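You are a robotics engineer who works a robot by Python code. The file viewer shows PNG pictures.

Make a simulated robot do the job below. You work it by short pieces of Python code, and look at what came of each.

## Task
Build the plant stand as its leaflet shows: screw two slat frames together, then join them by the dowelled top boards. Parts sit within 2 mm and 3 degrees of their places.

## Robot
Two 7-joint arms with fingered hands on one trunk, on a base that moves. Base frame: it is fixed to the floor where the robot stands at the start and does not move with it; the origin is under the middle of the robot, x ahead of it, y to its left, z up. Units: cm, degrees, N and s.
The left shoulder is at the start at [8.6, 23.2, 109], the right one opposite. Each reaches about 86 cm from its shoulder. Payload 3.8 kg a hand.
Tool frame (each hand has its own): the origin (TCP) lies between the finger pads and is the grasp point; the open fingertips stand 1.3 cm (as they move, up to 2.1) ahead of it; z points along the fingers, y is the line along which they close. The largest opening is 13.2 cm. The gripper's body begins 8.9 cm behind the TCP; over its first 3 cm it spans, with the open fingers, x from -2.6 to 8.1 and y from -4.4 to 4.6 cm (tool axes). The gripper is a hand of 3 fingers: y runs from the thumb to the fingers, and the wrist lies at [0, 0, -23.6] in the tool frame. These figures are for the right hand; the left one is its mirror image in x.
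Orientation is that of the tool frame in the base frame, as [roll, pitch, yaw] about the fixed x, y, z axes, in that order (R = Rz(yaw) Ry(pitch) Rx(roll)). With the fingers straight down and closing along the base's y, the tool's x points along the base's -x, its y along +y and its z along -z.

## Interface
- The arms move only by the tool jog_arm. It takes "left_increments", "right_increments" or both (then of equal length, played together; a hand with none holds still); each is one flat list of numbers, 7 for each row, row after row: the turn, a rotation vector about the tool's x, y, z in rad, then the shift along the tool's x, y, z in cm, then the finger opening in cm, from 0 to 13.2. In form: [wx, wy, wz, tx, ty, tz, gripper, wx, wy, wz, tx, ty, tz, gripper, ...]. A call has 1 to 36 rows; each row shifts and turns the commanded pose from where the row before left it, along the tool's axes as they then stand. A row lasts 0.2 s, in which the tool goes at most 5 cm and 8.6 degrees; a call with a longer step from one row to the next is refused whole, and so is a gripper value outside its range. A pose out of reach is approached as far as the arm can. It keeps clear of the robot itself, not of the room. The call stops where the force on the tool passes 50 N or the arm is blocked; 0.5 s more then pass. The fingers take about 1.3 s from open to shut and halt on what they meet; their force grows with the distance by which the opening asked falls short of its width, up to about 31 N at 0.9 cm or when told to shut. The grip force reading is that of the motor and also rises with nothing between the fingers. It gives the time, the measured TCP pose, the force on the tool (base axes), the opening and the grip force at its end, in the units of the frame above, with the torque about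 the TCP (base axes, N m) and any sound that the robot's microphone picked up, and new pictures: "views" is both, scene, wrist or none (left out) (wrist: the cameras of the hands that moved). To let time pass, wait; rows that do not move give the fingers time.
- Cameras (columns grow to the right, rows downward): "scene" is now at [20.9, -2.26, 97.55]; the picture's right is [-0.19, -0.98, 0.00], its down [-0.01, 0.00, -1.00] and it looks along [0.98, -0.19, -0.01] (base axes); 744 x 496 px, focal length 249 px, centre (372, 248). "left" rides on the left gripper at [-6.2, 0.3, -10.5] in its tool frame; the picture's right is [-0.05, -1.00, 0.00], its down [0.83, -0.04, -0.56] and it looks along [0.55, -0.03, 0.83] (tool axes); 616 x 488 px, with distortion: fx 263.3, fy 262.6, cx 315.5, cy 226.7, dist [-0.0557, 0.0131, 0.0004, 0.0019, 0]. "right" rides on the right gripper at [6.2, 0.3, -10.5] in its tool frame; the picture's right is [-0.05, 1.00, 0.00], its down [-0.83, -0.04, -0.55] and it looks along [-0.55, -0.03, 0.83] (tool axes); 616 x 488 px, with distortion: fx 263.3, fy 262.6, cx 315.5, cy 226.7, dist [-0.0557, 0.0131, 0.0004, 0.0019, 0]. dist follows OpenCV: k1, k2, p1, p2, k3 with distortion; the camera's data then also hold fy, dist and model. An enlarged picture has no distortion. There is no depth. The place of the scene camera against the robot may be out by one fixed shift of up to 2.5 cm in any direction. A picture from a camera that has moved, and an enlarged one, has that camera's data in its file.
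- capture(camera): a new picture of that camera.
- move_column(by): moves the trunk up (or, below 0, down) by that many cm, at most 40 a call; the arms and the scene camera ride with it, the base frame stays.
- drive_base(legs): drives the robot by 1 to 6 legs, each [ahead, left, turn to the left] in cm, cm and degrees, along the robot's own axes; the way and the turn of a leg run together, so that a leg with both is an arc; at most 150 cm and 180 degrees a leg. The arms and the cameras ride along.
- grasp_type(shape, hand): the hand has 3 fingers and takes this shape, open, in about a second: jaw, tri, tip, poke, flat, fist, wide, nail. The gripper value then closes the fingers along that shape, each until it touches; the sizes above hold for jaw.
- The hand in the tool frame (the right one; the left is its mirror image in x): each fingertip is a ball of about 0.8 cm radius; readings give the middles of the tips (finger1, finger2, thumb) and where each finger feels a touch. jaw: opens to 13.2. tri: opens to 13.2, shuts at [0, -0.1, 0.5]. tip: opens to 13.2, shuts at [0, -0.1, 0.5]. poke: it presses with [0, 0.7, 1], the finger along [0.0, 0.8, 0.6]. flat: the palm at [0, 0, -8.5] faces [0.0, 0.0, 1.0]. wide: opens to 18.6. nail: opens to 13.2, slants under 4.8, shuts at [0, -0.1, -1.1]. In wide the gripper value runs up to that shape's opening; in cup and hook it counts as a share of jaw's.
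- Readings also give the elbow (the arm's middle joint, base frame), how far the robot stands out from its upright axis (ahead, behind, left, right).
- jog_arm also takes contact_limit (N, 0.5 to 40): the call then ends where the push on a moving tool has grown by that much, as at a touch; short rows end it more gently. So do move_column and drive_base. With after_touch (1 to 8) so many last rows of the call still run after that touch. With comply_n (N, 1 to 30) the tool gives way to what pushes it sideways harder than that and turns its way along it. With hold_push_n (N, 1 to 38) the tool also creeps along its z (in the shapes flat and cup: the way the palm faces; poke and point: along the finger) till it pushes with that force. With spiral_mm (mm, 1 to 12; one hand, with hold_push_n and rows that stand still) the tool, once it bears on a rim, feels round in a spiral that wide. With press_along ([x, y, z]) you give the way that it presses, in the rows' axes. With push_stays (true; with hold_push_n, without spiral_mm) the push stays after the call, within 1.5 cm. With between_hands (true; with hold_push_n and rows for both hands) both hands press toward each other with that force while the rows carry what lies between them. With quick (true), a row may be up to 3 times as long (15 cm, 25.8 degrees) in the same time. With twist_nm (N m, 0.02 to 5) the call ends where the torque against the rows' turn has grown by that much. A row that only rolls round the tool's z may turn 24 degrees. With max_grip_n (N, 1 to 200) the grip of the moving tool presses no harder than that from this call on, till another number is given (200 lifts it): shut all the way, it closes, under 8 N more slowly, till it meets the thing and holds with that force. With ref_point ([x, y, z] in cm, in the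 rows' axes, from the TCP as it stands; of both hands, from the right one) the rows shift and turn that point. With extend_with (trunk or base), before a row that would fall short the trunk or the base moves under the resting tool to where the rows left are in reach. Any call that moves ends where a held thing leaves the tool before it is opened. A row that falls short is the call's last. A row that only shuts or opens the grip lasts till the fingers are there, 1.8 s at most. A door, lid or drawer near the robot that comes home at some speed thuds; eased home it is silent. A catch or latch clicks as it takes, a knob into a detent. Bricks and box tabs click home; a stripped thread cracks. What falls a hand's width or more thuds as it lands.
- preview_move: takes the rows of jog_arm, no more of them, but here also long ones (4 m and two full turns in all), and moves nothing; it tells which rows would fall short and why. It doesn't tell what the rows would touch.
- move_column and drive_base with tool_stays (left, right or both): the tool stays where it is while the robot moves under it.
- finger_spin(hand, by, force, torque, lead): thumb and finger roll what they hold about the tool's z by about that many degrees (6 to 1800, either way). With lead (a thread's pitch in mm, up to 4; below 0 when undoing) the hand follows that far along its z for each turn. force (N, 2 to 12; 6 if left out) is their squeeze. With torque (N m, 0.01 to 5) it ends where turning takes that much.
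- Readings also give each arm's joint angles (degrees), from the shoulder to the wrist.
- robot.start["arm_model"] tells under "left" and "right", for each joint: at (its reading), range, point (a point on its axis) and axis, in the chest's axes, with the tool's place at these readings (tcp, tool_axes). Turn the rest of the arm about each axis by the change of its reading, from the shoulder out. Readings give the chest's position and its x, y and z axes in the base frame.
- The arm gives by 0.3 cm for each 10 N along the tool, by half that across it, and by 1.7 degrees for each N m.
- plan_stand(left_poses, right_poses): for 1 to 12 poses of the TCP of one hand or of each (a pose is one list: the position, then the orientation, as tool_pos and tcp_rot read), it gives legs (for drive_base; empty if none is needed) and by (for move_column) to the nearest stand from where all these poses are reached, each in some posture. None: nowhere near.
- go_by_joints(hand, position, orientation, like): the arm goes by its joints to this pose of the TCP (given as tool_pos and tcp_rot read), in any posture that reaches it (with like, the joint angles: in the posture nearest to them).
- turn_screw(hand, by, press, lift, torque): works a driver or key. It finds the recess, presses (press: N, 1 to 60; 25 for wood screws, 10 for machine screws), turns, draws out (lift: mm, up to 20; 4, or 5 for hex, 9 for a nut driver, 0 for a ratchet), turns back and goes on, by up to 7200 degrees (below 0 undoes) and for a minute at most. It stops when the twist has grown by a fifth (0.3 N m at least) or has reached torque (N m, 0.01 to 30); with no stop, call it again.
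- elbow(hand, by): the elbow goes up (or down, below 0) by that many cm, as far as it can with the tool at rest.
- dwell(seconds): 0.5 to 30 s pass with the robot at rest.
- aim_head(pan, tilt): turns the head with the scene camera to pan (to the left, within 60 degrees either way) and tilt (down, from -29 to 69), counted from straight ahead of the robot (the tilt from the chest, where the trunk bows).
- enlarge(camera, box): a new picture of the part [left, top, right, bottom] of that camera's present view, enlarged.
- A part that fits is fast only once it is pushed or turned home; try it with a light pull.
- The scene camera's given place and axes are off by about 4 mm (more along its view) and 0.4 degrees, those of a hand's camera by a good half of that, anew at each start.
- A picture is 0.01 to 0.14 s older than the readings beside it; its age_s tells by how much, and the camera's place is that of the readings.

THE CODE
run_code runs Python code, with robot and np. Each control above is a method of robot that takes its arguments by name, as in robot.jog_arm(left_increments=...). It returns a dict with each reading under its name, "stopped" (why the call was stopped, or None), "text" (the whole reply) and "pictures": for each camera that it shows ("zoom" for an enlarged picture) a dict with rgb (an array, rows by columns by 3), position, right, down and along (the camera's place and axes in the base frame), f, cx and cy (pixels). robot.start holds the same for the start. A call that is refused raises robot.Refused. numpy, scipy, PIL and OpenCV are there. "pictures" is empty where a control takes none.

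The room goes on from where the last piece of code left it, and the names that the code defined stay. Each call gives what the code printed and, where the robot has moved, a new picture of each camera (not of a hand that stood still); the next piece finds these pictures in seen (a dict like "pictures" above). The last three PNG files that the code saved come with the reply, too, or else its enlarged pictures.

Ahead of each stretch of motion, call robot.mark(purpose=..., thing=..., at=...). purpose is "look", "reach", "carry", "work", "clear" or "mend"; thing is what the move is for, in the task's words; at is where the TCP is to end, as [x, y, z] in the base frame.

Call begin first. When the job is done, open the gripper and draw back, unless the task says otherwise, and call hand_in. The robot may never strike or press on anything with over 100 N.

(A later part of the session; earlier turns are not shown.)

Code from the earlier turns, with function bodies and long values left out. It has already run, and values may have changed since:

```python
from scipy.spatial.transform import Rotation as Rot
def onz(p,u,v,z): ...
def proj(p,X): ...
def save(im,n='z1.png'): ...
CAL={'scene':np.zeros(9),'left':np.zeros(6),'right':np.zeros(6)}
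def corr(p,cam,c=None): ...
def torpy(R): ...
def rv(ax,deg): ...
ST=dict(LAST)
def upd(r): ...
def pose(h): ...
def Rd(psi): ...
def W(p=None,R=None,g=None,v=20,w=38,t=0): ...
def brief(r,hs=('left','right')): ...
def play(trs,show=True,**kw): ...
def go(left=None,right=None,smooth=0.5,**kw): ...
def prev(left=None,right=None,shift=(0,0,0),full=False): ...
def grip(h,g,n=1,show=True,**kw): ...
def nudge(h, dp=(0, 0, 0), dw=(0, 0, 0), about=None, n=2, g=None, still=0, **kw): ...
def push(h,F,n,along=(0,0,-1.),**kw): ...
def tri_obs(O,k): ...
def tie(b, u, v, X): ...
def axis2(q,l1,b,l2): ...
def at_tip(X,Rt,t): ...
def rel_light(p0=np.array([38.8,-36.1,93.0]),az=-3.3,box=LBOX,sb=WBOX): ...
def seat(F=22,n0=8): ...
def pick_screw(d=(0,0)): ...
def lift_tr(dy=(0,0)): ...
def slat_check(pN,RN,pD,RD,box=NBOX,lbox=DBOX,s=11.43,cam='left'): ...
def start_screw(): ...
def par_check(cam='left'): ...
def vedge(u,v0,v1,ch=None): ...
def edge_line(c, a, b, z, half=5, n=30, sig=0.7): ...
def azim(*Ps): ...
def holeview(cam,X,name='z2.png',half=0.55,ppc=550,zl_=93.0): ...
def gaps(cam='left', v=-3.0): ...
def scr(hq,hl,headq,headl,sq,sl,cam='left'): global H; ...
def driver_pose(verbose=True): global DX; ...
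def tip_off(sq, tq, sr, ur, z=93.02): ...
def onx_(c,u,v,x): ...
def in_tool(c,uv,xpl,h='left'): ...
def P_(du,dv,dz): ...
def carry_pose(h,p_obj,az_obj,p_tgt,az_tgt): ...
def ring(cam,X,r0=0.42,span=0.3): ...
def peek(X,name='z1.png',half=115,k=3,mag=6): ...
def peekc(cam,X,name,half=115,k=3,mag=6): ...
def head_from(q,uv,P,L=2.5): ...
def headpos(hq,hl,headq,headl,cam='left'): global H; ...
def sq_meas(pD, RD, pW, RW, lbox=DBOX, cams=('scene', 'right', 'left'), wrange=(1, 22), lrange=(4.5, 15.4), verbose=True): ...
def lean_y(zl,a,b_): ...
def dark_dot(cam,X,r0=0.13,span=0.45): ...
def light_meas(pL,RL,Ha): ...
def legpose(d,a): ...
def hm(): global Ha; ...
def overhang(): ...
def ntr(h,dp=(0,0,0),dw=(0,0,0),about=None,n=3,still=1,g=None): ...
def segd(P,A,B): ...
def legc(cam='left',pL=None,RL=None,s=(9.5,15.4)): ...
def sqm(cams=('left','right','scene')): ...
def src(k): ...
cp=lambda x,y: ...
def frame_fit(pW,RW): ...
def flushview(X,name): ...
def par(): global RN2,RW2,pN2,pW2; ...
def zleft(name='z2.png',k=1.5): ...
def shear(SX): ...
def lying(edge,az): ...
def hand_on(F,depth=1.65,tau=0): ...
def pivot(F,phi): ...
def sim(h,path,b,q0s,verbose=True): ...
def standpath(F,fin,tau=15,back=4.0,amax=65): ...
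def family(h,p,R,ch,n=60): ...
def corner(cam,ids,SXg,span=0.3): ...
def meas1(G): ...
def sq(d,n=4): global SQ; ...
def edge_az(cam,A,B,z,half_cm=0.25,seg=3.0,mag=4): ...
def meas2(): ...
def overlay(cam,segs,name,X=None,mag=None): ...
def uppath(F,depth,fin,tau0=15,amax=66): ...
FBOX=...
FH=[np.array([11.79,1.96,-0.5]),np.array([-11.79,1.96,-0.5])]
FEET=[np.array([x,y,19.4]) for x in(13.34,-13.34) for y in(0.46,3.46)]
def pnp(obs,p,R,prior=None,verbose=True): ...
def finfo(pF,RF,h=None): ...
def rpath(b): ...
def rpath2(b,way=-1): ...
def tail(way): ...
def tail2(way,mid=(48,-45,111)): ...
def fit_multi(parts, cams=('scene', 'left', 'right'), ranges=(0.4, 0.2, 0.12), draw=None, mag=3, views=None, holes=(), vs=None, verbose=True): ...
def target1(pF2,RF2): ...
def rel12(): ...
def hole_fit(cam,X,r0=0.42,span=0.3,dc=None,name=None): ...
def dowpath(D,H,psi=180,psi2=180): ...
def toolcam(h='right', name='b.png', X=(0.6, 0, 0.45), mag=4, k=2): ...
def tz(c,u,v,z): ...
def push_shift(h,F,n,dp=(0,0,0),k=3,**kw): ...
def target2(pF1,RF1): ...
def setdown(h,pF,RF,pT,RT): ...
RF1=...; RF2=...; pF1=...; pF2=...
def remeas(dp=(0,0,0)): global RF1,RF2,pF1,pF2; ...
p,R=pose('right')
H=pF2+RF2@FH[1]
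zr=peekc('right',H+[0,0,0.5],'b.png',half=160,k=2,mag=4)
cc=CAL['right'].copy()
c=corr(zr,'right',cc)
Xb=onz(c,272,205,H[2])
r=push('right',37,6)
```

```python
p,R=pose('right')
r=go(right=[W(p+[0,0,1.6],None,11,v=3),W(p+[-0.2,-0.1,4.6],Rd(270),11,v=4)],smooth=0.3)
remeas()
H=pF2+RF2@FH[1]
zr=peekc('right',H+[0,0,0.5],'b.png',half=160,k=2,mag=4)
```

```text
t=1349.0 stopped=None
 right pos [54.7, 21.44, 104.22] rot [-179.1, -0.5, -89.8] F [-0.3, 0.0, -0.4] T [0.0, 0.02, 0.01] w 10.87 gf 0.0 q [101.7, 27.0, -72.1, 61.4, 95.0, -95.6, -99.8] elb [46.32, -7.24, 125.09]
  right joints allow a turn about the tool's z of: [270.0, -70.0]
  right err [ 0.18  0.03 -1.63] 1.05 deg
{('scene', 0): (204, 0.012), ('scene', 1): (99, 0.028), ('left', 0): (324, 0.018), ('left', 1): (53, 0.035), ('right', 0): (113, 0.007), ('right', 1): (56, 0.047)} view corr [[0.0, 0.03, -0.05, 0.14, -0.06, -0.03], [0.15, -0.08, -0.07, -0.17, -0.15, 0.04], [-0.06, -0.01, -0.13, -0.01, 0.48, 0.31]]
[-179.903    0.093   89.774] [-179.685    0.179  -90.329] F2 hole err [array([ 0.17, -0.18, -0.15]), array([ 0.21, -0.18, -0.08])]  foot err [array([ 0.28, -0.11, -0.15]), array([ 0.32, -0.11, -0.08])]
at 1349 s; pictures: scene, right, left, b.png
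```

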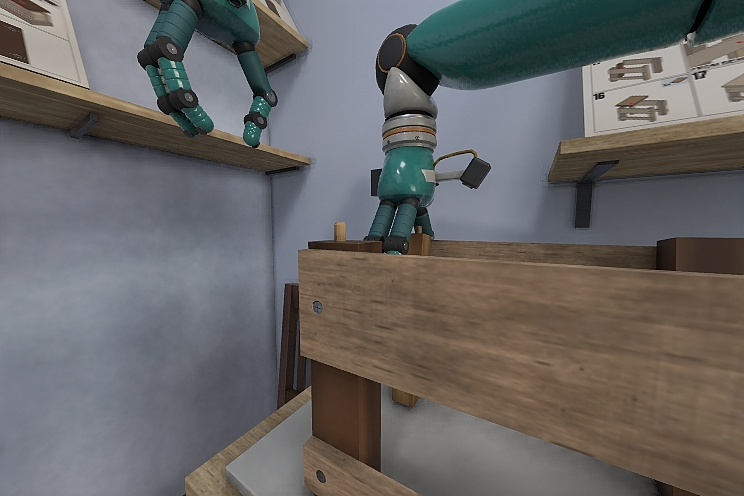

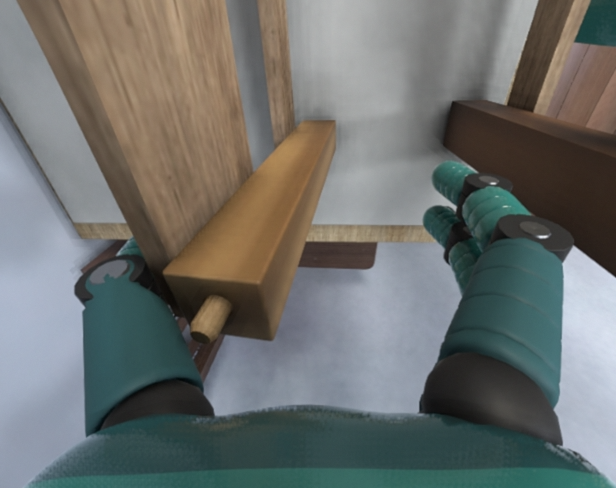

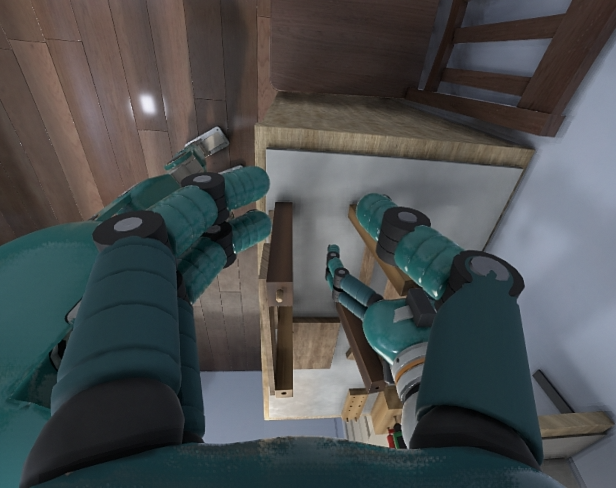

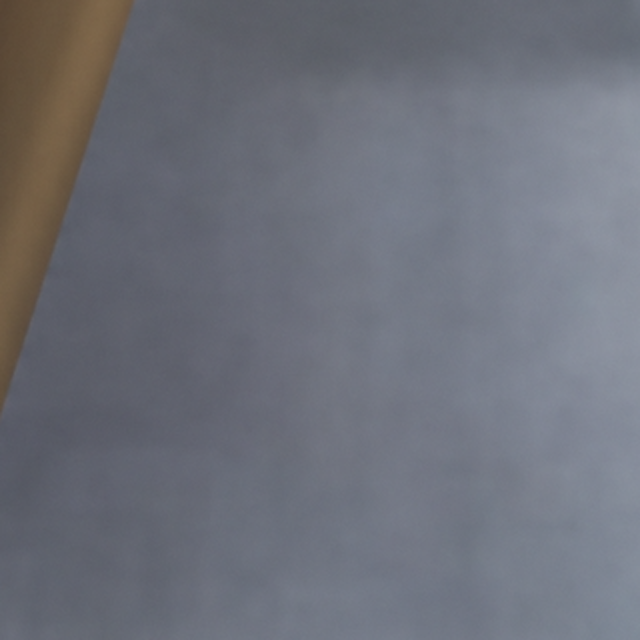

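```python
pF1=np.array(pF1); 
# restore the last good upright pose of the far frame
pT,RT=target2(pF1,RF1)
RF2u=rv([0,0,1],-0.38)@RT if False else RT
print(pF1,torpy(RF1),pT,torpy(RT),FBOX,FEET,FH)
c=toolcam('right','b.png',X=(0,-2,-6),mag=1.5,k=1)
```

```text
[ 39.187   9.685 109.562] [-179.903    0.093   89.774] [ 56.089   9.601 109.562] [-180.       0.     -90.226] [((-13.35, -0.46, 0), (13.35, 0.46, 7.0)), ((-13.35, -0.46, 13.38), (13.35, 0.46, 16.48)), ((9.34, 0.46, -0.5), (13.34, 3.46, 19.4)), ((-13.34, 0.46, -0.5), (-10.64, 3.46, 19.4))] [array([13.34,  0.46, 19.4 ]), array([13.34,  3.46, 19.4 ]), array([-13.34,   0.46,  19.4 ]), array([-13.34,   3.46,  19.4 ])] [array([11.79,  1.96, -0.5 ]), array([-11.79,   1.96,  -0.5 ])]
at 1349 s; pictures: b.png
```

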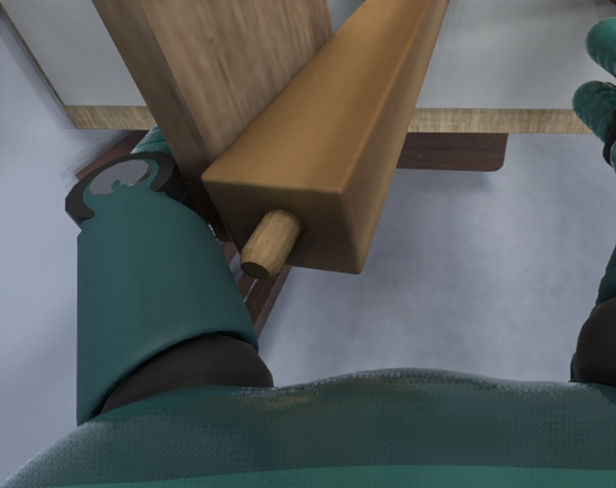

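```python
cw=corr(robot.capture(camera='right')['pictures']['right'],'right')
Xd=onz(cw,213,302,110.1); print('dowel base',Xd)
pU=pT+[0.15,-0.05,0]; RU=rv([0,0,1],-0.35)@RT
th=np.degrees((Xd[0]-54.4)/20); print(th)
piv=pU+RU@[0,0.46,19.4]; Q=rv([0,1,0],th)
pF2=piv+Q@(pU-piv); RF2=Q@RU
(pF1,RF1),(pF2,RF2)=fit_multi([[FBOX,pF1,RF1,(.1,.1,.1,.1,.1,.2)],[FBOX,pF2,RF2,(.4,.4,.2,2,2,2)]],ranges=(0.5,0.3,0.2,0.12),draw='f.png')
pT,RT=target2(pF1,RF1); print(torpy(RF1),torpy(RF2),'F2 hole err',[(pF2+RF2@f-pT-RT@f).round(2) for f in FH],' foot err',[(pF2+RF2@f-pT-RT@f).round(2) for f in(np.array([11.79,0.46,19.4]),np.array([-11.79,0.46,19.4]))])
```

```text
dowel base [ 57.41   21.118 110.1  ]
8.624057006658166
{('scene', 0): (204, 0.01), ('scene', 1): (101, 0.033), ('left', 0): (317, 0.017), ('left', 1): (188, 0.02), ('right', 0): (111, 0.012), ('right', 1): (233, 0.02)} view corr [[-0.01, 0.02, -0.01, 0.05, -0.05, -0.05], [0.15, -0.07, -0.06, -0.17, -0.15, 0.01], [0.1, -0.07, -0.12, -0.18, 0.22, 0.2]]
[-179.91     0.077   89.825] [171.582  -0.23  -90.696] F2 hole err [array([ 2.88, -0.02,  0.02]), array([ 3.09, -0.02, -0.07])]  foot err [array([-0.05, -0.08,  0.02]), array([ 0.16, -0.08, -0.08])]
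at 1349 s; pictures: none, as the robot has not moved
```

```python
p,R=pose('right')
robot.mark(purpose='mend',thing='far slat frame',at=(p+[-2.2,0,0]).round(1).tolist())
r=go(right=[W(p+[-2.2,0,0.1],None,11,v=1.3),W(None,None,11,t=1.2)],smooth=0.4)
pF2,RF2=pU.copy(),RU.copy()
remeas()
save(np.zeros((8,8,3),np.uint8),'n.png')
```

```text
t=1352.6 stopped=None
 right pos [52.58, 21.27, 104.22] rot [-179.2, -0.6, -89.8] F [-0.2, -0.1, 0.2] T [0.02, 0.04, -0.01] w 10.92 gf 0.0 q [101.2, 28.0, -71.5, 67.2, 95.2, -95.7, -95.1] elb [46.78, -7.5, 124.74]
  right joints allow a turn about the tool's z of: [270.0, -70.0]
  right err [ 0.08 -0.17 -0.1 ] 0.14 deg
{('scene', 0): (207, 0.012), ('scene', 1): (137, 0.031), ('left', 0): (328, 0.02), ('left', 1): (149, 0.023), ('right', 0): (129, 0.013), ('right', 1): (233, 0.01)} view corr [[-0.0, 0.03, -0.0, 0.03, -0.04, -0.05], [0.11, -0.08, -0.26, -0.28, -0.04, 0.06], [0.06, -0.11, -0.13, -0.28, 0.29, 0.26]]
[-179.924    0.073   89.846] [179.654  -0.267 -90.599] F2 hole err [array([0.1 , 0.02, 0.05]), array([ 0.28,  0.02, -0.06])]  foot err [array([-0.02, -0.07,  0.05]), array([ 0.16, -0.07, -0.06])]
at 1353 s; pictures: scene, right, n.png
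```

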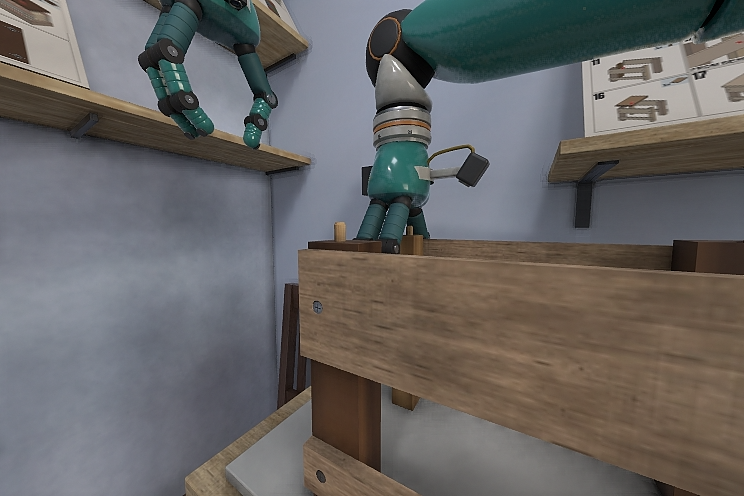

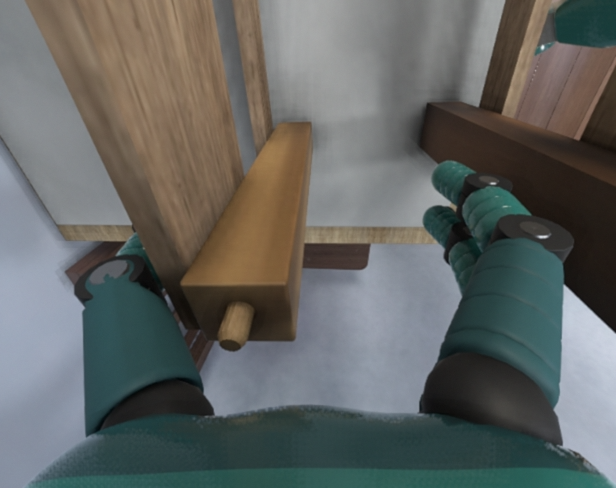

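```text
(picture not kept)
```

```python
H=pF2+RF2@FH[1]
zr=peekc('right',H+[0,0,0.5],'b.png',half=160,k=2,mag=4)
cc=CAL['right'].copy(); cc[:6]+=fit_multi.vc['right']; c=corr(zr,'right',cc)
print(proj(c,H),proj(c,H+[0,-0.42,0]))
for h in (1.0,1.1,1.2,1.3): print(h,proj(c,H+[0,0,h]))
zs=peek(H+[0,0,0.5],'s.png')
H1=pF1+RF1@FH[0]
zs1=peek(H1+[0,0,0.5],'s1.png')
for h in (0,1.0,1.1,1.2,1.3): print(h,proj(zs,H+[0,0,h]),proj(zs1,H1+[0,0,h]))
```

```text
[[344.878 216.539]] [[321.447 142.357]]
1.0 [[270.995 457.397]]
1.1 [[262.601 484.763]]
1.2 [[253.996 512.815]]
1.3 [[245.173 541.579]]
0 [[347.723 424.919]] [[350.301 476.79 ]]
1.0 [[349.965 267.874]] [[347.595 214.684]]
1.1 [[350.19  252.117]] [[347.323 188.325]]
1.2 [[350.416 236.35 ]] [[347.051 161.94 ]]
1.3 [[350.641 220.573]] [[346.778 135.527]]
at 1353 s; pictures: b.png, s.png, s1.png
```

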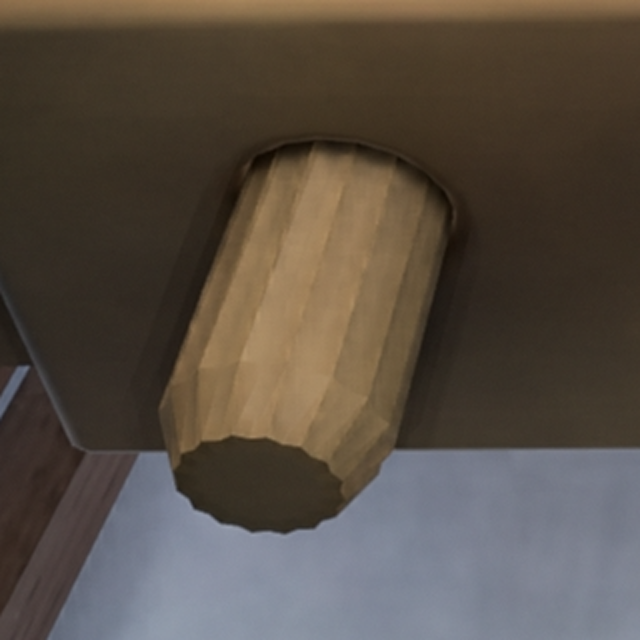

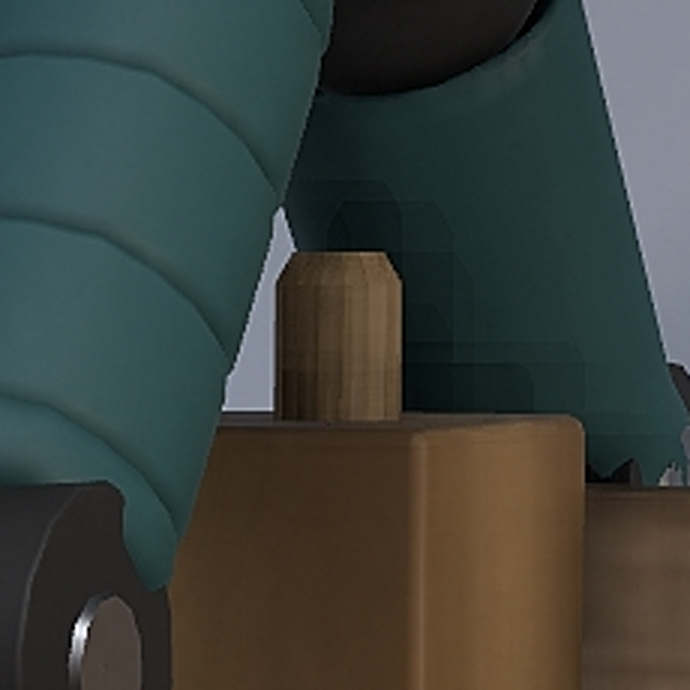

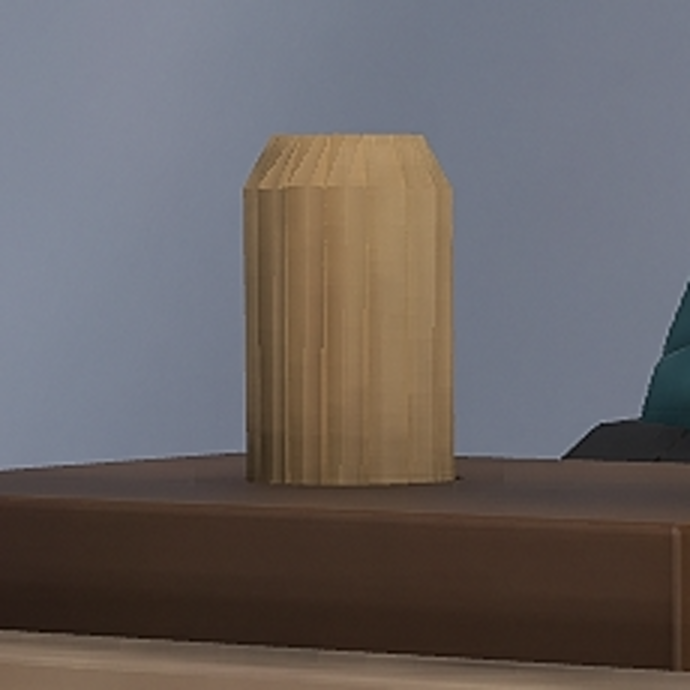

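```python
H1=pF1+RF1@FH[0]; print(H1)
p,R=pose('right')
robot.mark(purpose='reach',thing='dowel in near frame',at=[round(H1[0],1),round(H1[1],1),104.3])
wps=[W(p+[0.5,0,3],Rd(270),11,v=10),W((53.2,21.4,114.0),Rd(270),11,v=18),W((H1[0]+0.3,H1[1],114.0),Rd(270),9,v=20),W((H1[0]-0.05,H1[1],108),Rd(270),9,v=16),W((H1[0]-0.05,H1[1],104.3),Rd(270),9,v=9)]
r=prev(right=wps)
if 'every row' in r['text']:
    r=go(right=wps,smooth=0.35)
    remeas()
    c=toolcam('right','b.png',X=(0,0,-6.5),mag=2.5,k=1)
    print(pF1+RF1@FH[0])
```

```text
[ 41.195  21.45  110.02 ]
every row is in reach
right fingertips at the last pose, as now bent (base frame): [[34.7, 20.4, 103.7], [34.7, 22.8, 103.7], [47.4, 21.6, 103.7]]
t=1355.5 stopped=None
 right pos [41.12, 21.53, 104.2] rot [180.0, -0.1, -90.2] F [-0.9, 0.0, -0.3] T [0.02, 0.03, 0.0] w 8.93 gf 0.1 q [102.5, 28.4, -71.1, 88.3, 98.9, -93.4, -73.5] elb [46.32, -7.65, 125.72]
  right joints allow a turn about the tool's z of: [250.0, -100.0]
  right err [-0.025  0.08  -0.1  ] 0.22 deg
{('scene', 0): (192, 0.011), ('scene', 1): (156, 0.03), ('left', 0): (150, 0.017), ('left', 1): (285, 0.022), ('right', 0): (170, 0.005), ('right', 1): (149, 0.018)} view corr [[0.02, 0.05, 0.01, -0.02, 0.0, -0.04], [0.11, 0.02, -0.33, -0.15, 0.02, 0.01], [0.21, -0.06, -0.02, -0.12, 0.08, 0.06]]
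[-179.926    0.081   89.874] [179.783  -0.256 -90.664] F2 hole err [array([0.08, 0.  , 0.03]), array([ 0.31,  0.  , -0.07])]  foot err [array([ 0.01, -0.08,  0.03]), array([ 0.23, -0.09, -0.07])]
[ 41.217  21.426 109.997]
at 1356 s; pictures: scene, right, b.png
```

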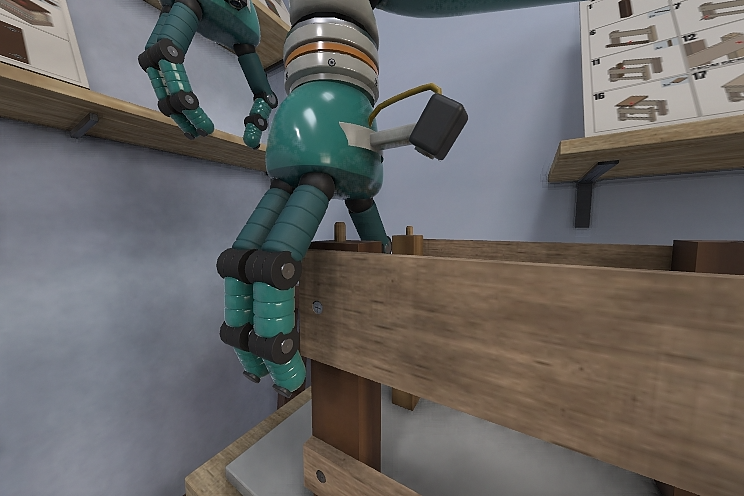

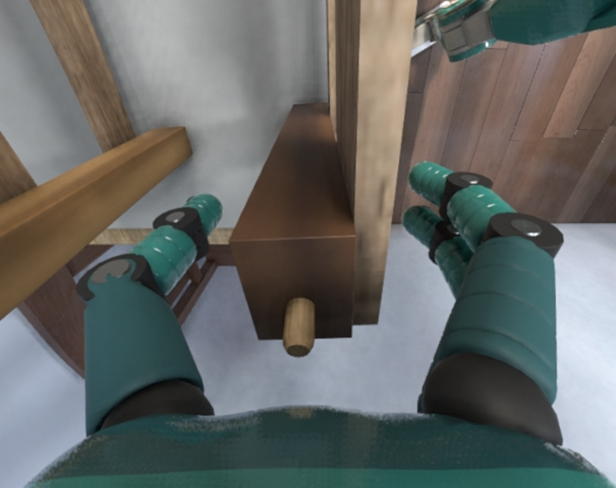

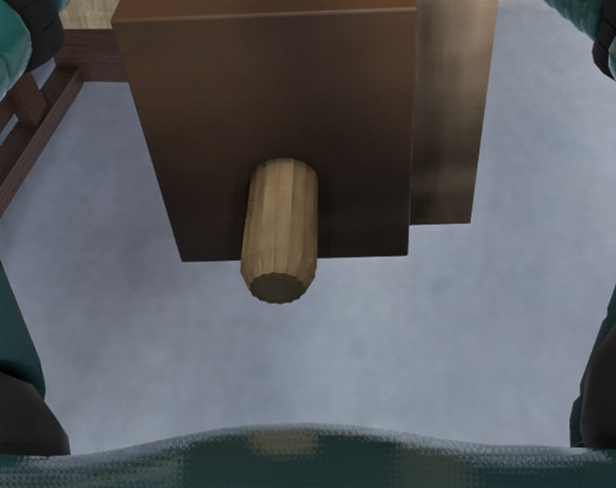

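```python
robot.mark(purpose='work',thing='dowel in near frame',at=[41.2,21.4,101.7])
r=push('right',15,8); brief(r,('right',))
F=np.array(ST['right_mean force']); T=np.array(r['right_wrist_torque'])
if np.hypot(F[0],F[1])<2.5 and np.hypot(T[0],T[1])<0.12 and 'right_touch' not in r['text']:
    r=push('right',38,7); brief(r,('right',)); print(ST['right_mean force'])
    zs1=peek(H1+[0,0,0.5],'s1.png')
```

```text
t=1357.3 stopped=None
 right pos [41.01, 21.75, 102.12] rot [179.9, 0.3, -90.1] F [0.3, -0.5, 15.3] T [-0.01, 0.04, 0.02] w 8.98 gf 0.1 q [100.4, 27.9, -72.0, 89.2, 96.7, -91.7, -73.1] elb [46.78, -7.69, 124.55]
  right joints allow a turn about the tool's z of: [250.0, -100.0]
t=1359.2 stopped=None
 right pos [41.09, 21.73, 101.04] rot [-179.0, 0.5, -90.2] F [1.1, -1.3, 17.0] T [0.0, -0.48, -0.05] w 8.98 gf 0.0 q [99.7, 27.7, -72.7, 90.0, 95.1, -90.9, -72.3] elb [46.83, -7.75, 123.98]
  right joints allow a turn about the tool's z of: [280.0, -100.0]
  right_touch: [-, -, [0.02, -2.65, -8.49]]
[-0.62, -1.27, 28.88]
at 1359 s; pictures: scene, right, s1.png
```

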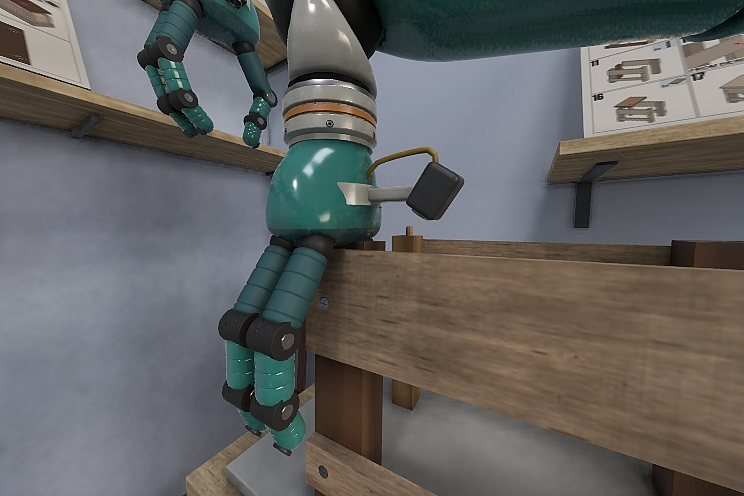

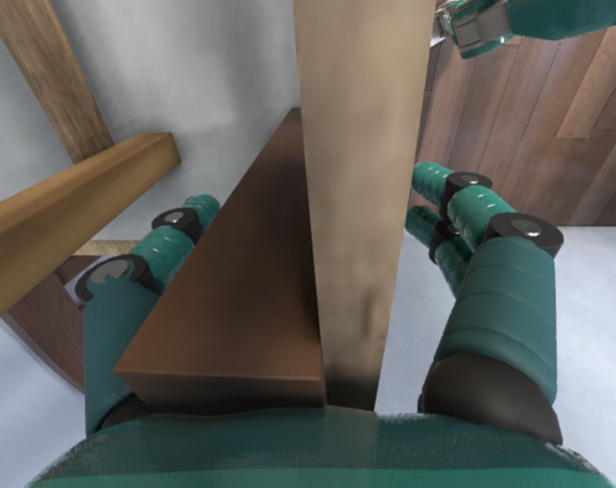

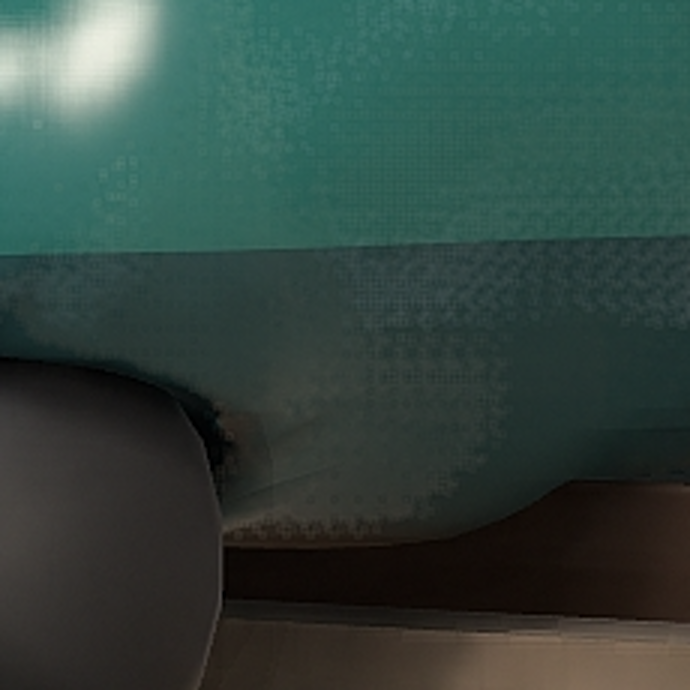

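```python
pF1u,RF1u=pF1.copy(),RF1.copy()
piv=pF1+RF1@[0,3.46,19.4]; Q=rv([0,1,0],3.0)
pA=piv+Q@(pF1-piv); RA=Q@RF1
(pA,RA),(pB,RB)=fit_multi([[FBOX,pA,RA,(.4,.4,.2,2,2,2)],[FBOX,pF2,RF2,(.05,.05,.05,.1,.1,.1)]],ranges=(0.5,0.3,0.2,0.12),draw='f.png')
print(torpy(RA),'hole shift',[(pA+RA@f-pF1u-RF1u@f).round(2) for f in FH],' foot shift',[(pA+RA@f-pF1u-RF1u@f).round(2) for f in(np.array([11.79,3.46,19.4]),np.array([-11.79,3.46,19.4]))])
from PIL import Image
Image.open('f.png').save('f2.png')
```

```text
{('scene', 0): (192, 0.014), ('scene', 1): (156, 0.028), ('left', 0): (131, 0.015), ('left', 1): (288, 0.023), ('right', 0): (65, 0.003), ('right', 1): (129, 0.018)} view corr [[0.03, 0.05, 0.01, -0.02, -0.01, -0.06], [0.15, -0.01, -0.28, -0.06, -0.15, 0.01], [0.21, -0.04, -0.05, -0.17, -0.07, -0.16]]
[-178.12     0.146   90.34 ] hole shift [array([0.65, 0.01, 0.02]), array([0.85, 0.01, 0.05])]  foot shift [array([ 0.03, -0.  , -0.02]), array([ 0.22, -0.  ,  0.01])]
at 1359 s; pictures: none, as the robot has not moved
```

```python
cw=corr(robot.capture(camera='right')['pictures']['right'],'right')
for uv in((114,371),(321,378)): print(onz(cw,*uv,110.05))
print([(pF1u+RF1u@np.array(f)).round(2) for f in((9.34,3.46,-.5),(9.34,0.46,-.5))])
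print([(pA+RA@np.array(f)).round(2) for f in((9.34,3.46,-.5),(9.34,0.46,-.5))])
im=np.array(Image.open('f.png')); save(im,'f3.png')
```

```text
[ 43.394  18.821 110.05 ]
[ 40.58   18.945 110.05 ]
[array([ 42.71,  18.97, 110.  ]), array([ 39.71,  18.98, 110.  ])]
[array([ 43.38,  19.  , 109.97]), array([ 40.39,  18.98, 110.07])]
at 1359 s; pictures: none, as the robot has not moved
```

```python
p,R=pose('right')
robot.mark(purpose='mend',thing='near slat frame',at=(p+[-0.7,0,0]).round(1).tolist())
d=R.T@np.array([-0.72,0,0.1])/6
r=upd(robot.jog_arm(right_increments=[0,0,0,*d,9]*6+[0,0,0,0,0,0,9]*2)); brief(r,('right',))
(pA,RA),(pB,RB)=fit_multi([[FBOX,pF1u,RF1u,(.4,.4,.2,2,2,2)],[FBOX,pF2,RF2,(.05,.05,.05,.1,.1,.1)]],ranges=(0.5,0.3,0.2,0.12))
print(torpy(RA),'hole shift',[(pA+RA@f-pF1u-RF1u@f).round(2) for f in FH],' foot shift',[(pA+RA@f-pF1u-RF1u@f).round(2) for f in(np.array([11.79,3.46,19.4]),np.array([-11.79,3.46,19.4]))])
save(np.zeros((8,8,3),np.uint8),'n.png')
```

```text
t=1361.8 stopped=stopped in row 8 (right hand): the force on the tool passed its limit at 62 N (the readings are from after the stop); the commanded pose is now the measured one
 right pos [40.58, 21.62, 101.01] rot [-179.1, 0.4, -90.3] F [-0.1, -0.9, -0.9] T [0.03, -0.05, -0.07] w 8.99 gf 0.2 q [99.9, 27.5, -72.5, 91.0, 95.1, -91.0, -71.0] elb [47.14, -7.58, 123.77]
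  right joints allow a turn about the tool's z of: [280.0, -100.0]
  stops so far: 1, the hardest at 62 N
  stopped in row 8 (right hand): the force on the tool passed its limit at 62 N (the readings are from after the stop); the commanded pose is now the measured one
  right_touch: [-, -, [0.02, -2.56, -8.56]]
{('scene', 0): (187, 0.018), ('scene', 1): (152, 0.025), ('left', 0): (181, 0.02), ('left', 1): (281, 0.024), ('right', 0): (64, 0.004), ('right', 1): (115, 0.015)} view corr [[-0.01, 0.05, 0.03, -0.06, 0.06, -0.04], [0.08, -0.04, -0.27, -0.02, -0.06, -0.09], [0.28, 0.05, -0.15, -0.01, -0.07, 0.03]]
[-179.582    0.226   91.135] hole shift [array([ 0.08,  0.12, -0.02]), array([0.6 , 0.12, 0.04])]  foot shift [array([-0.04,  0.1 , -0.03]), array([0.48, 0.1 , 0.03])]
at 1362 s; hardest force stop 62 N; pictures: scene, right, n.png
```

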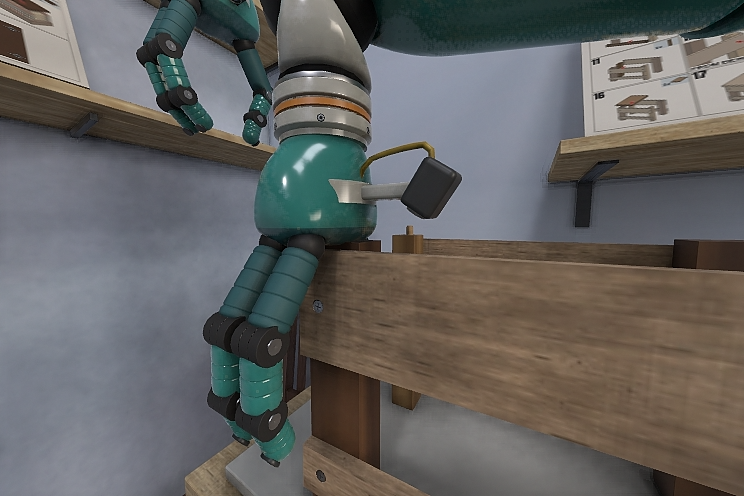

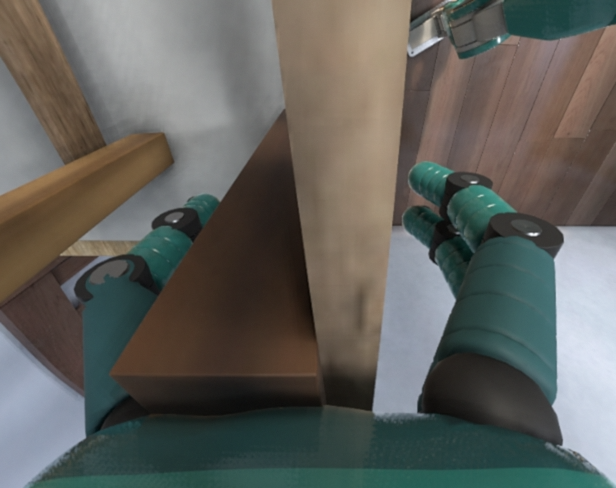

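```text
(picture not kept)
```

```python
p,R=pose('right')
robot.mark(purpose='clear',thing='near slat frame',at=(p+[0.5,0,3.5]).round(1).tolist())
r=go(right=[W(p+[0.1,0,0.8],None,9,v=1.5),W(p+[0.55,-0.1,3.6],Rd(270),9,v=5)],smooth=0.3)
pF1,RF1=pA,RA
(pF1,RF1),(pF2,RF2)=fit_multi([[FBOX,pF1,RF1,(.4,.4,.1,1,1,1)],[FBOX,pF2,RF2,(.05,.05,.05,.1,.1,.1)]],ranges=(0.4,0.3,0.2,0.12))
print(torpy(RF1),'hole shift',[(pF1+RF1@f-pF1u-RF1u@f).round(2) for f in FH],' foot shift',[(pF1+RF1@f-pF1u-RF1u@f).round(2) for f in(np.array([11.79,3.46,19.4]),np.array([-11.79,3.46,19.4]))])
rel12()
H1=pF1+RF1@FH[0]
zs1=peek(H1+[0,0,0.5],'s1.png')
for h in (0,1.0,1.1,1.2,1.3): print(h,proj(zs1,H1+[0,0,h]))
```

```text
t=1363.6 stopped=None
 right pos [41.04, 21.68, 105.51] rot [-179.4, 0.4, -89.7] F [0.1, -0.5, 0.2] T [0.0, -0.03, 0.0] w 8.99 gf 0.0 q [102.9, 28.5, -69.4, 88.5, 98.6, -94.9, -73.4] elb [46.56, -7.62, 126.0]
  right joints allow a turn about the tool's z of: [250.0, -100.0]
  stops so far: 1, the hardest at 62 N
  right err [-0.09  0.16  0.9 ] 0.78 deg
{('scene', 0): (198, 0.011), ('scene', 1): (154, 0.026), ('left', 0): (192, 0.02), ('left', 1): (281, 0.02), ('right', 0): (184, 0.006), ('right', 1): (165, 0.022)} view corr [[0.01, 0.02, 0.01, -0.05, 0.01, -0.01], [-0.02, -0.1, -0.17, 0.03, -0.02, 0.02], [0.24, 0.01, -0.14, -0.08, -0.06, 0.03]]
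[-179.903    0.101   91.397] hole shift [array([-0.02,  0.06,  0.  ]), array([0.6 , 0.07, 0.01])]  foot shift [array([-0.03,  0.09,  0.  ]), array([0.6 , 0.1 , 0.01])]
F1 [ 39.522   9.652 109.525] [-179.903    0.101   91.397] F2 [ 56.355   9.561 109.477] [179.797  -0.238 -90.662]
 hole err [array([-0.3 ,  0.  ,  0.02]), array([0.55, 0.01, 0.07])]  foot err [array([-0.33, -0.03,  0.02]), array([ 0.51, -0.03,  0.07])]
0 [[349.715 476.665]]
1.0 [[346.973 214.896]]
1.1 [[346.697 188.571]]
1.2 [[346.421 162.22 ]]
1.3 [[346.145 135.841]]
at 1364 s; pictures: scene, right, s1.png
```

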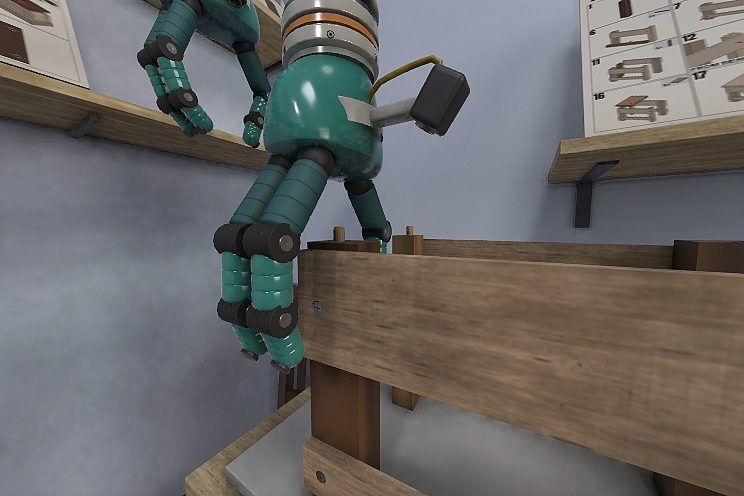

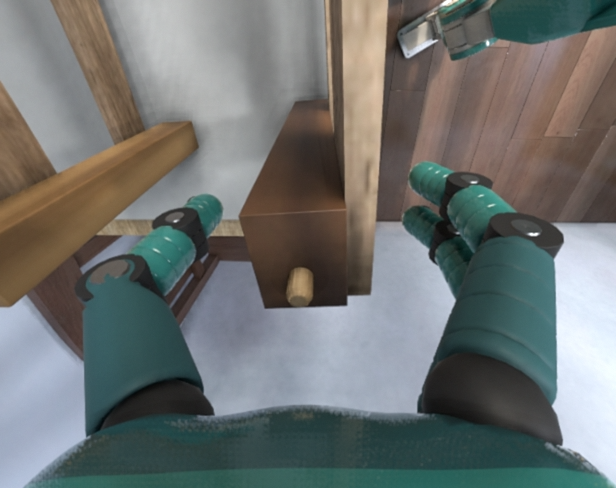

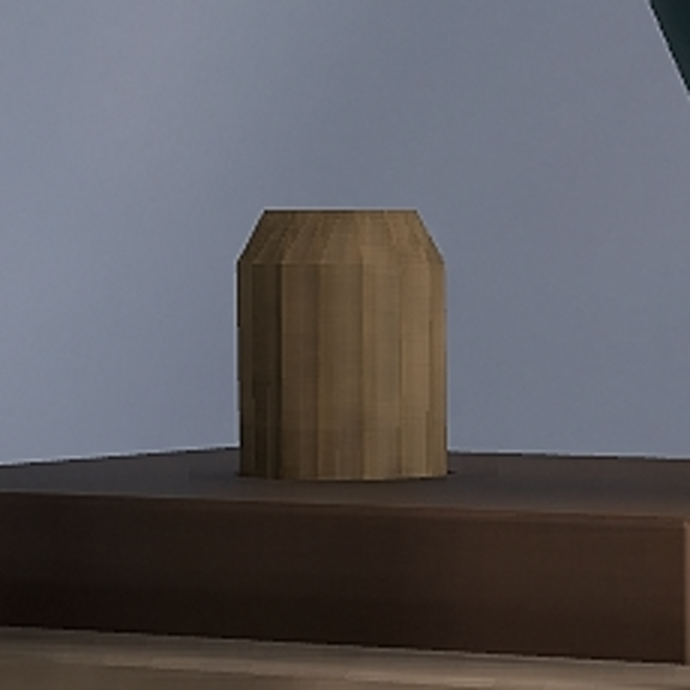

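```python
Gp=pF1+RF1@[1.2,0,2.0]; print(Gp, torpy(RF1))
az=np.degrees(np.arctan2(RF1[1,0],RF1[0,0]))+180
robot.mark(purpose='mend',thing='near slat frame',at=Gp.round(1).tolist())
wps=[W((40.6,16.5,107.3),Rd(az),8,v=14),W(Gp+[0.1,1.5,0],Rd(az),4.5,v=10),W(Gp,Rd(az),3,v=5)]
r=prev(right=wps)
if 'every row' in r['text']:
    r=go(right=wps,smooth=0.35)
    c=toolcam('right','b.png',X=(0,0,0),mag=2,k=1)
    (pF1,RF1),(pF2,RF2)=fit_multi([[FBOX,pF1,RF1,(.1,.1,.1,.2,.2,.2)],[FBOX,pF2,RF2,(.05,.05,.05,.1,.1,.1)]],ranges=(0.3,0.2,0.12))
    rel12(); finfo(pF1,RF1,'right')
```

```text
[ 39.489  10.848 107.523] [-179.903    0.101   91.397]
every row is in reach
right fingertips at the last pose, as now bent (base frame): [[34.1, 9.5, 107.1], [34.1, 11.9, 106.9], [44.8, 10.9, 107.0]]
t=1365.7 stopped=None
 right pos [39.43, 10.87, 107.28] rot [179.7, -0.2, -89.0] F [-0.5, 0.1, -0.4] T [0.02, 0.01, -0.01] w 2.69 gf 0.1 q [99.7, 45.6, -64.7, 112.0, 104.7, -96.4, -67.2] elb [48.92, -17.33, 126.82]
  right joints allow a turn about the tool's z of: [280.0, -100.0]
  stops so far: 1, the hardest at 62 N
  right err [-0.059  0.022 -0.243] 0.54 deg
{('scene', 0): (183, 0.011), ('scene', 1): (92, 0.034), ('left', 0): (287, 0.016), ('left', 1): (291, 0.028), ('right', 0): (232, 0.027), ('right', 1): (218, 0.013)} view corr [[0.06, 0.04, 0.03, 0.03, -0.05, -0.05], [0.13, -0.19, -0.05, -0.12, -0.2, 0.1], [0.14, -0.13, -0.14, -0.34, 0.22, -0.08]]
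F1 [ 39.579   9.667 109.52 ] [-179.834    0.157   91.366] F2 [ 56.324   9.571 109.496] [179.785  -0.2   -90.7  ]
 hole err [array([-0.21, -0.01, -0.01]), array([ 0.64, -0.  ,  0.05])]  foot err [array([-0.27, -0.06, -0.01]), array([ 0.58, -0.06,  0.05])]
feet [array([39.67, 22.96, 90.08]), array([42.66, 23.03, 90.07]), array([40.3 , -3.71, 90.16]), array([43.3 , -3.64, 90.15])]
holes [array([ 41.26,  21.5 , 109.98]), array([ 41.82,  -2.07, 110.05])]
in hand [ 1.213 -0.116 -2.237] [ -0.066  -0.212 179.646]
at 1366 s; pictures: scene, right, b.png
```

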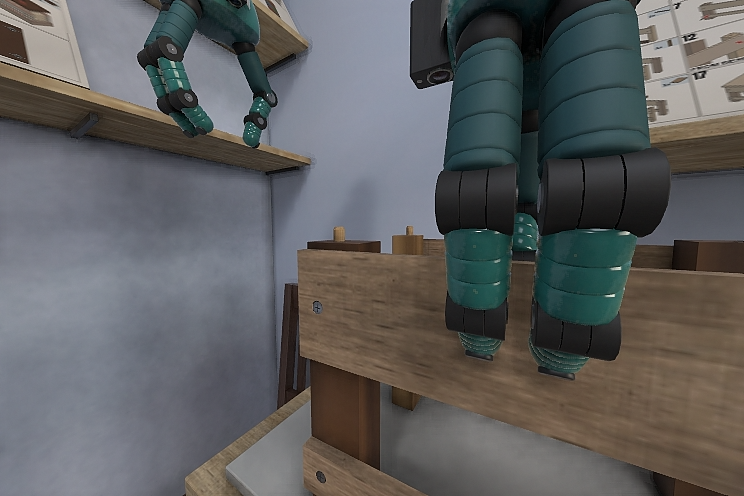

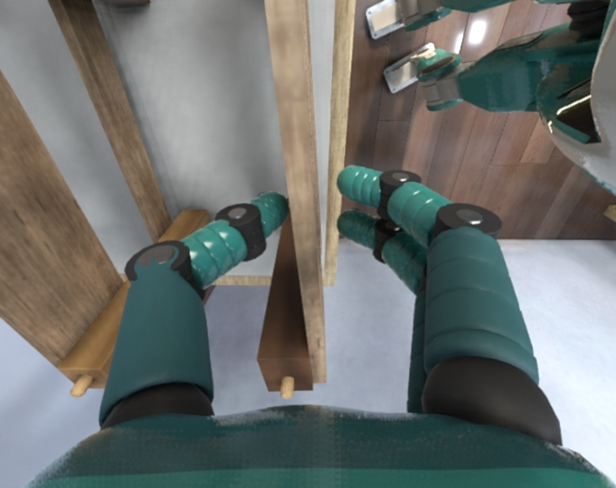

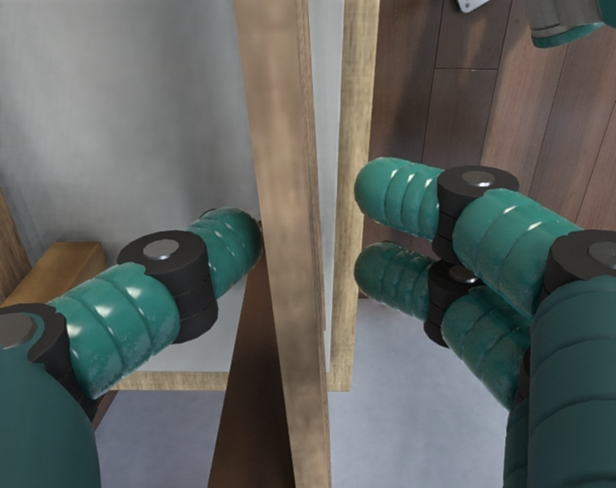

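```python
r=grip('right',0,n=1)
def remeas1(dp=(0,0,0),dw=(0,0,0)):
    global pF1,RF1,pF2,RF2
    (pF1,RF1),(pF2,RF2)=fit_multi([[FBOX,pF1+np.array(dp),Rot.from_rotvec(np.radians(dw)).as_matrix()@RF1,(.4,.4,.3,1,1,1)],[FBOX,pF2,RF2,(.05,.05,.05,.1,.1,.1)]],ranges=(0.4,0.25,0.12))
    rel12()
p,R=pose('right')
tr=ntr('right',(0,0,0.25),n=1,still=0)
Q=Rot.from_rotvec(np.radians([0,-0.6,-2.05]))
for a in (0.33,0.67,1,1,1):
    tr.append((p+[-0.1*a,0,0.3],Rot.from_rotvec(Q.as_rotvec()*a).as_matrix()@R,0))
r=play({'right':tr}); print(ST['right_mean force'])
remeas1((-0.2,0,0.15),(0,0,-2))
save(np.zeros((8,8,3),np.uint8),'n.png')
```

```text
t=1367.7 stopped=None
 right pos [39.43, 10.88, 107.25] rot [179.6, -0.2, -88.9] F [0.5, 0.3, -2.1] T [0.0, 0.04, 0.04] w 0.53 gf 31.2 q [99.7, 45.6, -64.7, 111.9, 104.8, -96.5, -67.2] elb [48.95, -17.31, 127.03]
  right joints allow a turn about the tool's z of: [280.0, -100.0]
  stops so far: 1, the hardest at 62 N
  right_touch: [[1.08, 0.36, 0.47], [-1.21, 0.42, 0.47], [-0.03, -0.59, 0.28]]
  tips [[1.2, 0.88, 0.52], [-1.23, 1.02, 0.5], [0.01, -1.0, 0.22]]
t=1369.1 stopped=None
 right pos [39.27, 10.81, 107.68] rot [-179.9, -0.3, -91.0] F [-0.4, 0.1, -3.9] T [0.0, 0.08, -0.05] w 0.53 gf 31.1 q [100.2, 45.7, -64.7, 112.2, 105.0, -96.7, -64.8] elb [48.67, -17.2, 127.35]
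  right joints allow a turn about the tool's z of: [280.0, -110.0]
  stops so far: 1, the hardest at 62 N
  right_touch: [[1.06, 0.41, 0.5], [-1.21, 0.43, 0.54], [-0.06, -0.52, 0.24]]
  right err [-0.06 -0.07  0.13] 0.15 deg
[-0.2, 0.18, -4.47]
{('scene', 0): (195, 0.012), ('scene', 1): (94, 0.036), ('left', 0): (283, 0.018), ('left', 1): (266, 0.027), ('right', 0): (154, 0.01), ('right', 1): (250, 0.015)} view corr [[0.05, 0.03, 0.04, 0.03, -0.08, -0.01], [0.16, -0.18, -0.03, -0.12, -0.28, 0.0], [0.23, -0.12, -0.0, -0.22, 0.08, -0.09]]
F1 [ 39.151   9.545 109.863] [179.508  -0.118  89.407] F2 [ 56.314   9.574 109.517] [179.762  -0.196 -90.736]
 hole err [array([-0.24, -0.21,  0.39]), array([-0.18, -0.21,  0.34])]  foot err [array([-0.06, -0.17,  0.39]), array([-0.01, -0.17,  0.34])]
at 1369 s; pictures: scene, right, n.png
```

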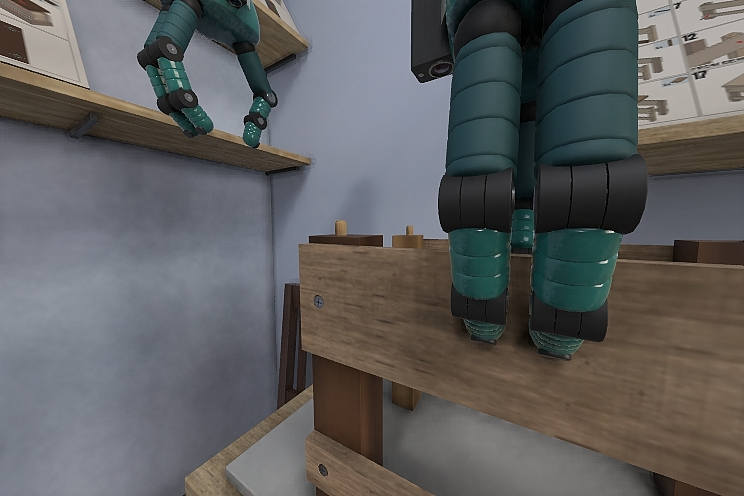

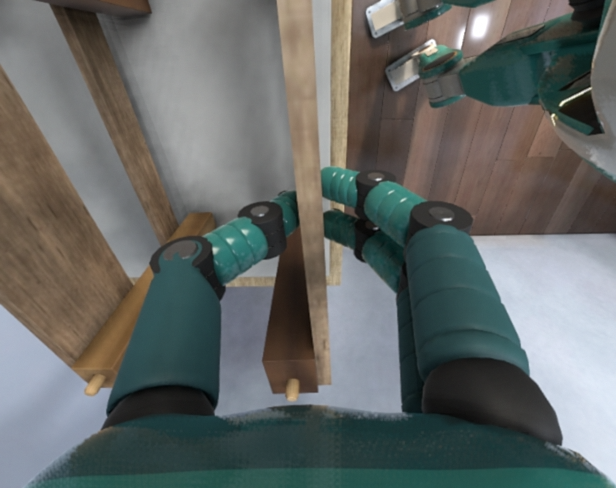

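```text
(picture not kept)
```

```python
r=nudge('right',(0.03,0.18,-0.2),(0,0,-0.08),n=2,still=2); print(ST['right_mean force'])
remeas1((0.03,0.18,-0.2))
save(np.zeros((8,8,3),np.uint8),'n.png')
```

```text
t=1370.0 stopped=None
 right pos [39.25, 11.08, 107.51] rot [-179.9, -0.3, -91.0] F [0.6, 0.2, -4.9] T [0.0, 0.09, 0.03] w 0.53 gf 31.0 q [100.2, 45.2, -64.9, 111.7, 104.7, -96.6, -64.9] elb [48.82, -16.84, 127.1]
  right joints allow a turn about the tool's z of: [280.0, -110.0]
  stops so far: 1, the hardest at 62 N
  right_touch: [[1.1, 0.39, 0.56], [-1.28, 0.42, 0.54], [0.04, -0.5, 0.39]]
  right err [-0.05  0.09  0.03] 0.08 deg
[0.34, -0.42, -3.9]
{('scene', 0): (195, 0.013), ('scene', 1): (98, 0.034), ('left', 0): (321, 0.013), ('left', 1): (278, 0.023), ('right', 0): (152, 0.01), ('right', 1): (256, 0.015)} view corr [[0.05, 0.02, 0.01, 0.03, -0.09, -0.0], [0.17, -0.19, -0.08, -0.12, -0.31, 0.02], [0.17, -0.09, -0.17, -0.23, 0.0, -0.07]]
F1 [ 39.145   9.85  109.719] [179.416  -0.142  89.401] F2 [ 56.303   9.582 109.515] [179.784  -0.2   -90.789]
 hole err [array([-0.25,  0.07,  0.25]), array([-0.17,  0.07,  0.19])]  foot err [array([-0.04,  0.12,  0.25]), array([0.04, 0.12, 0.2 ])]
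at 1370 s; pictures: scene, right, n.png
```

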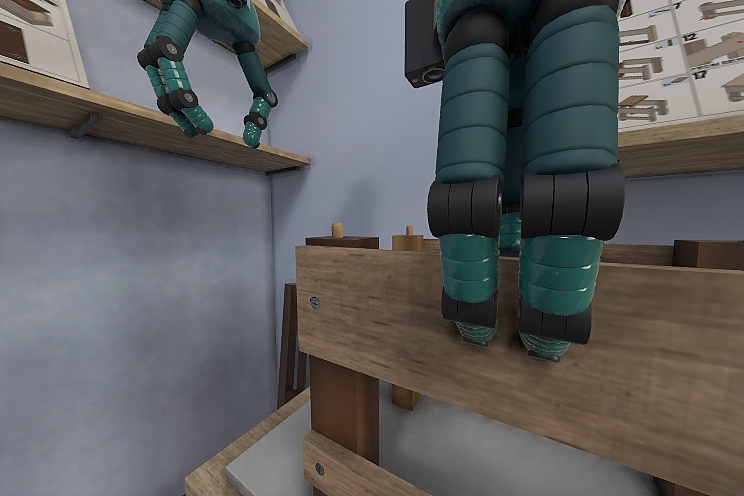

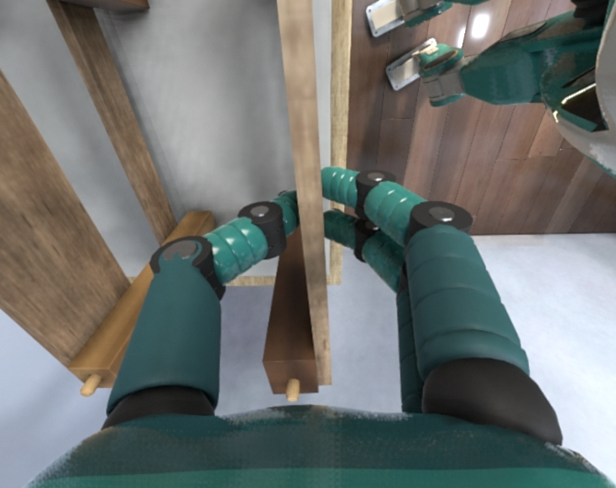

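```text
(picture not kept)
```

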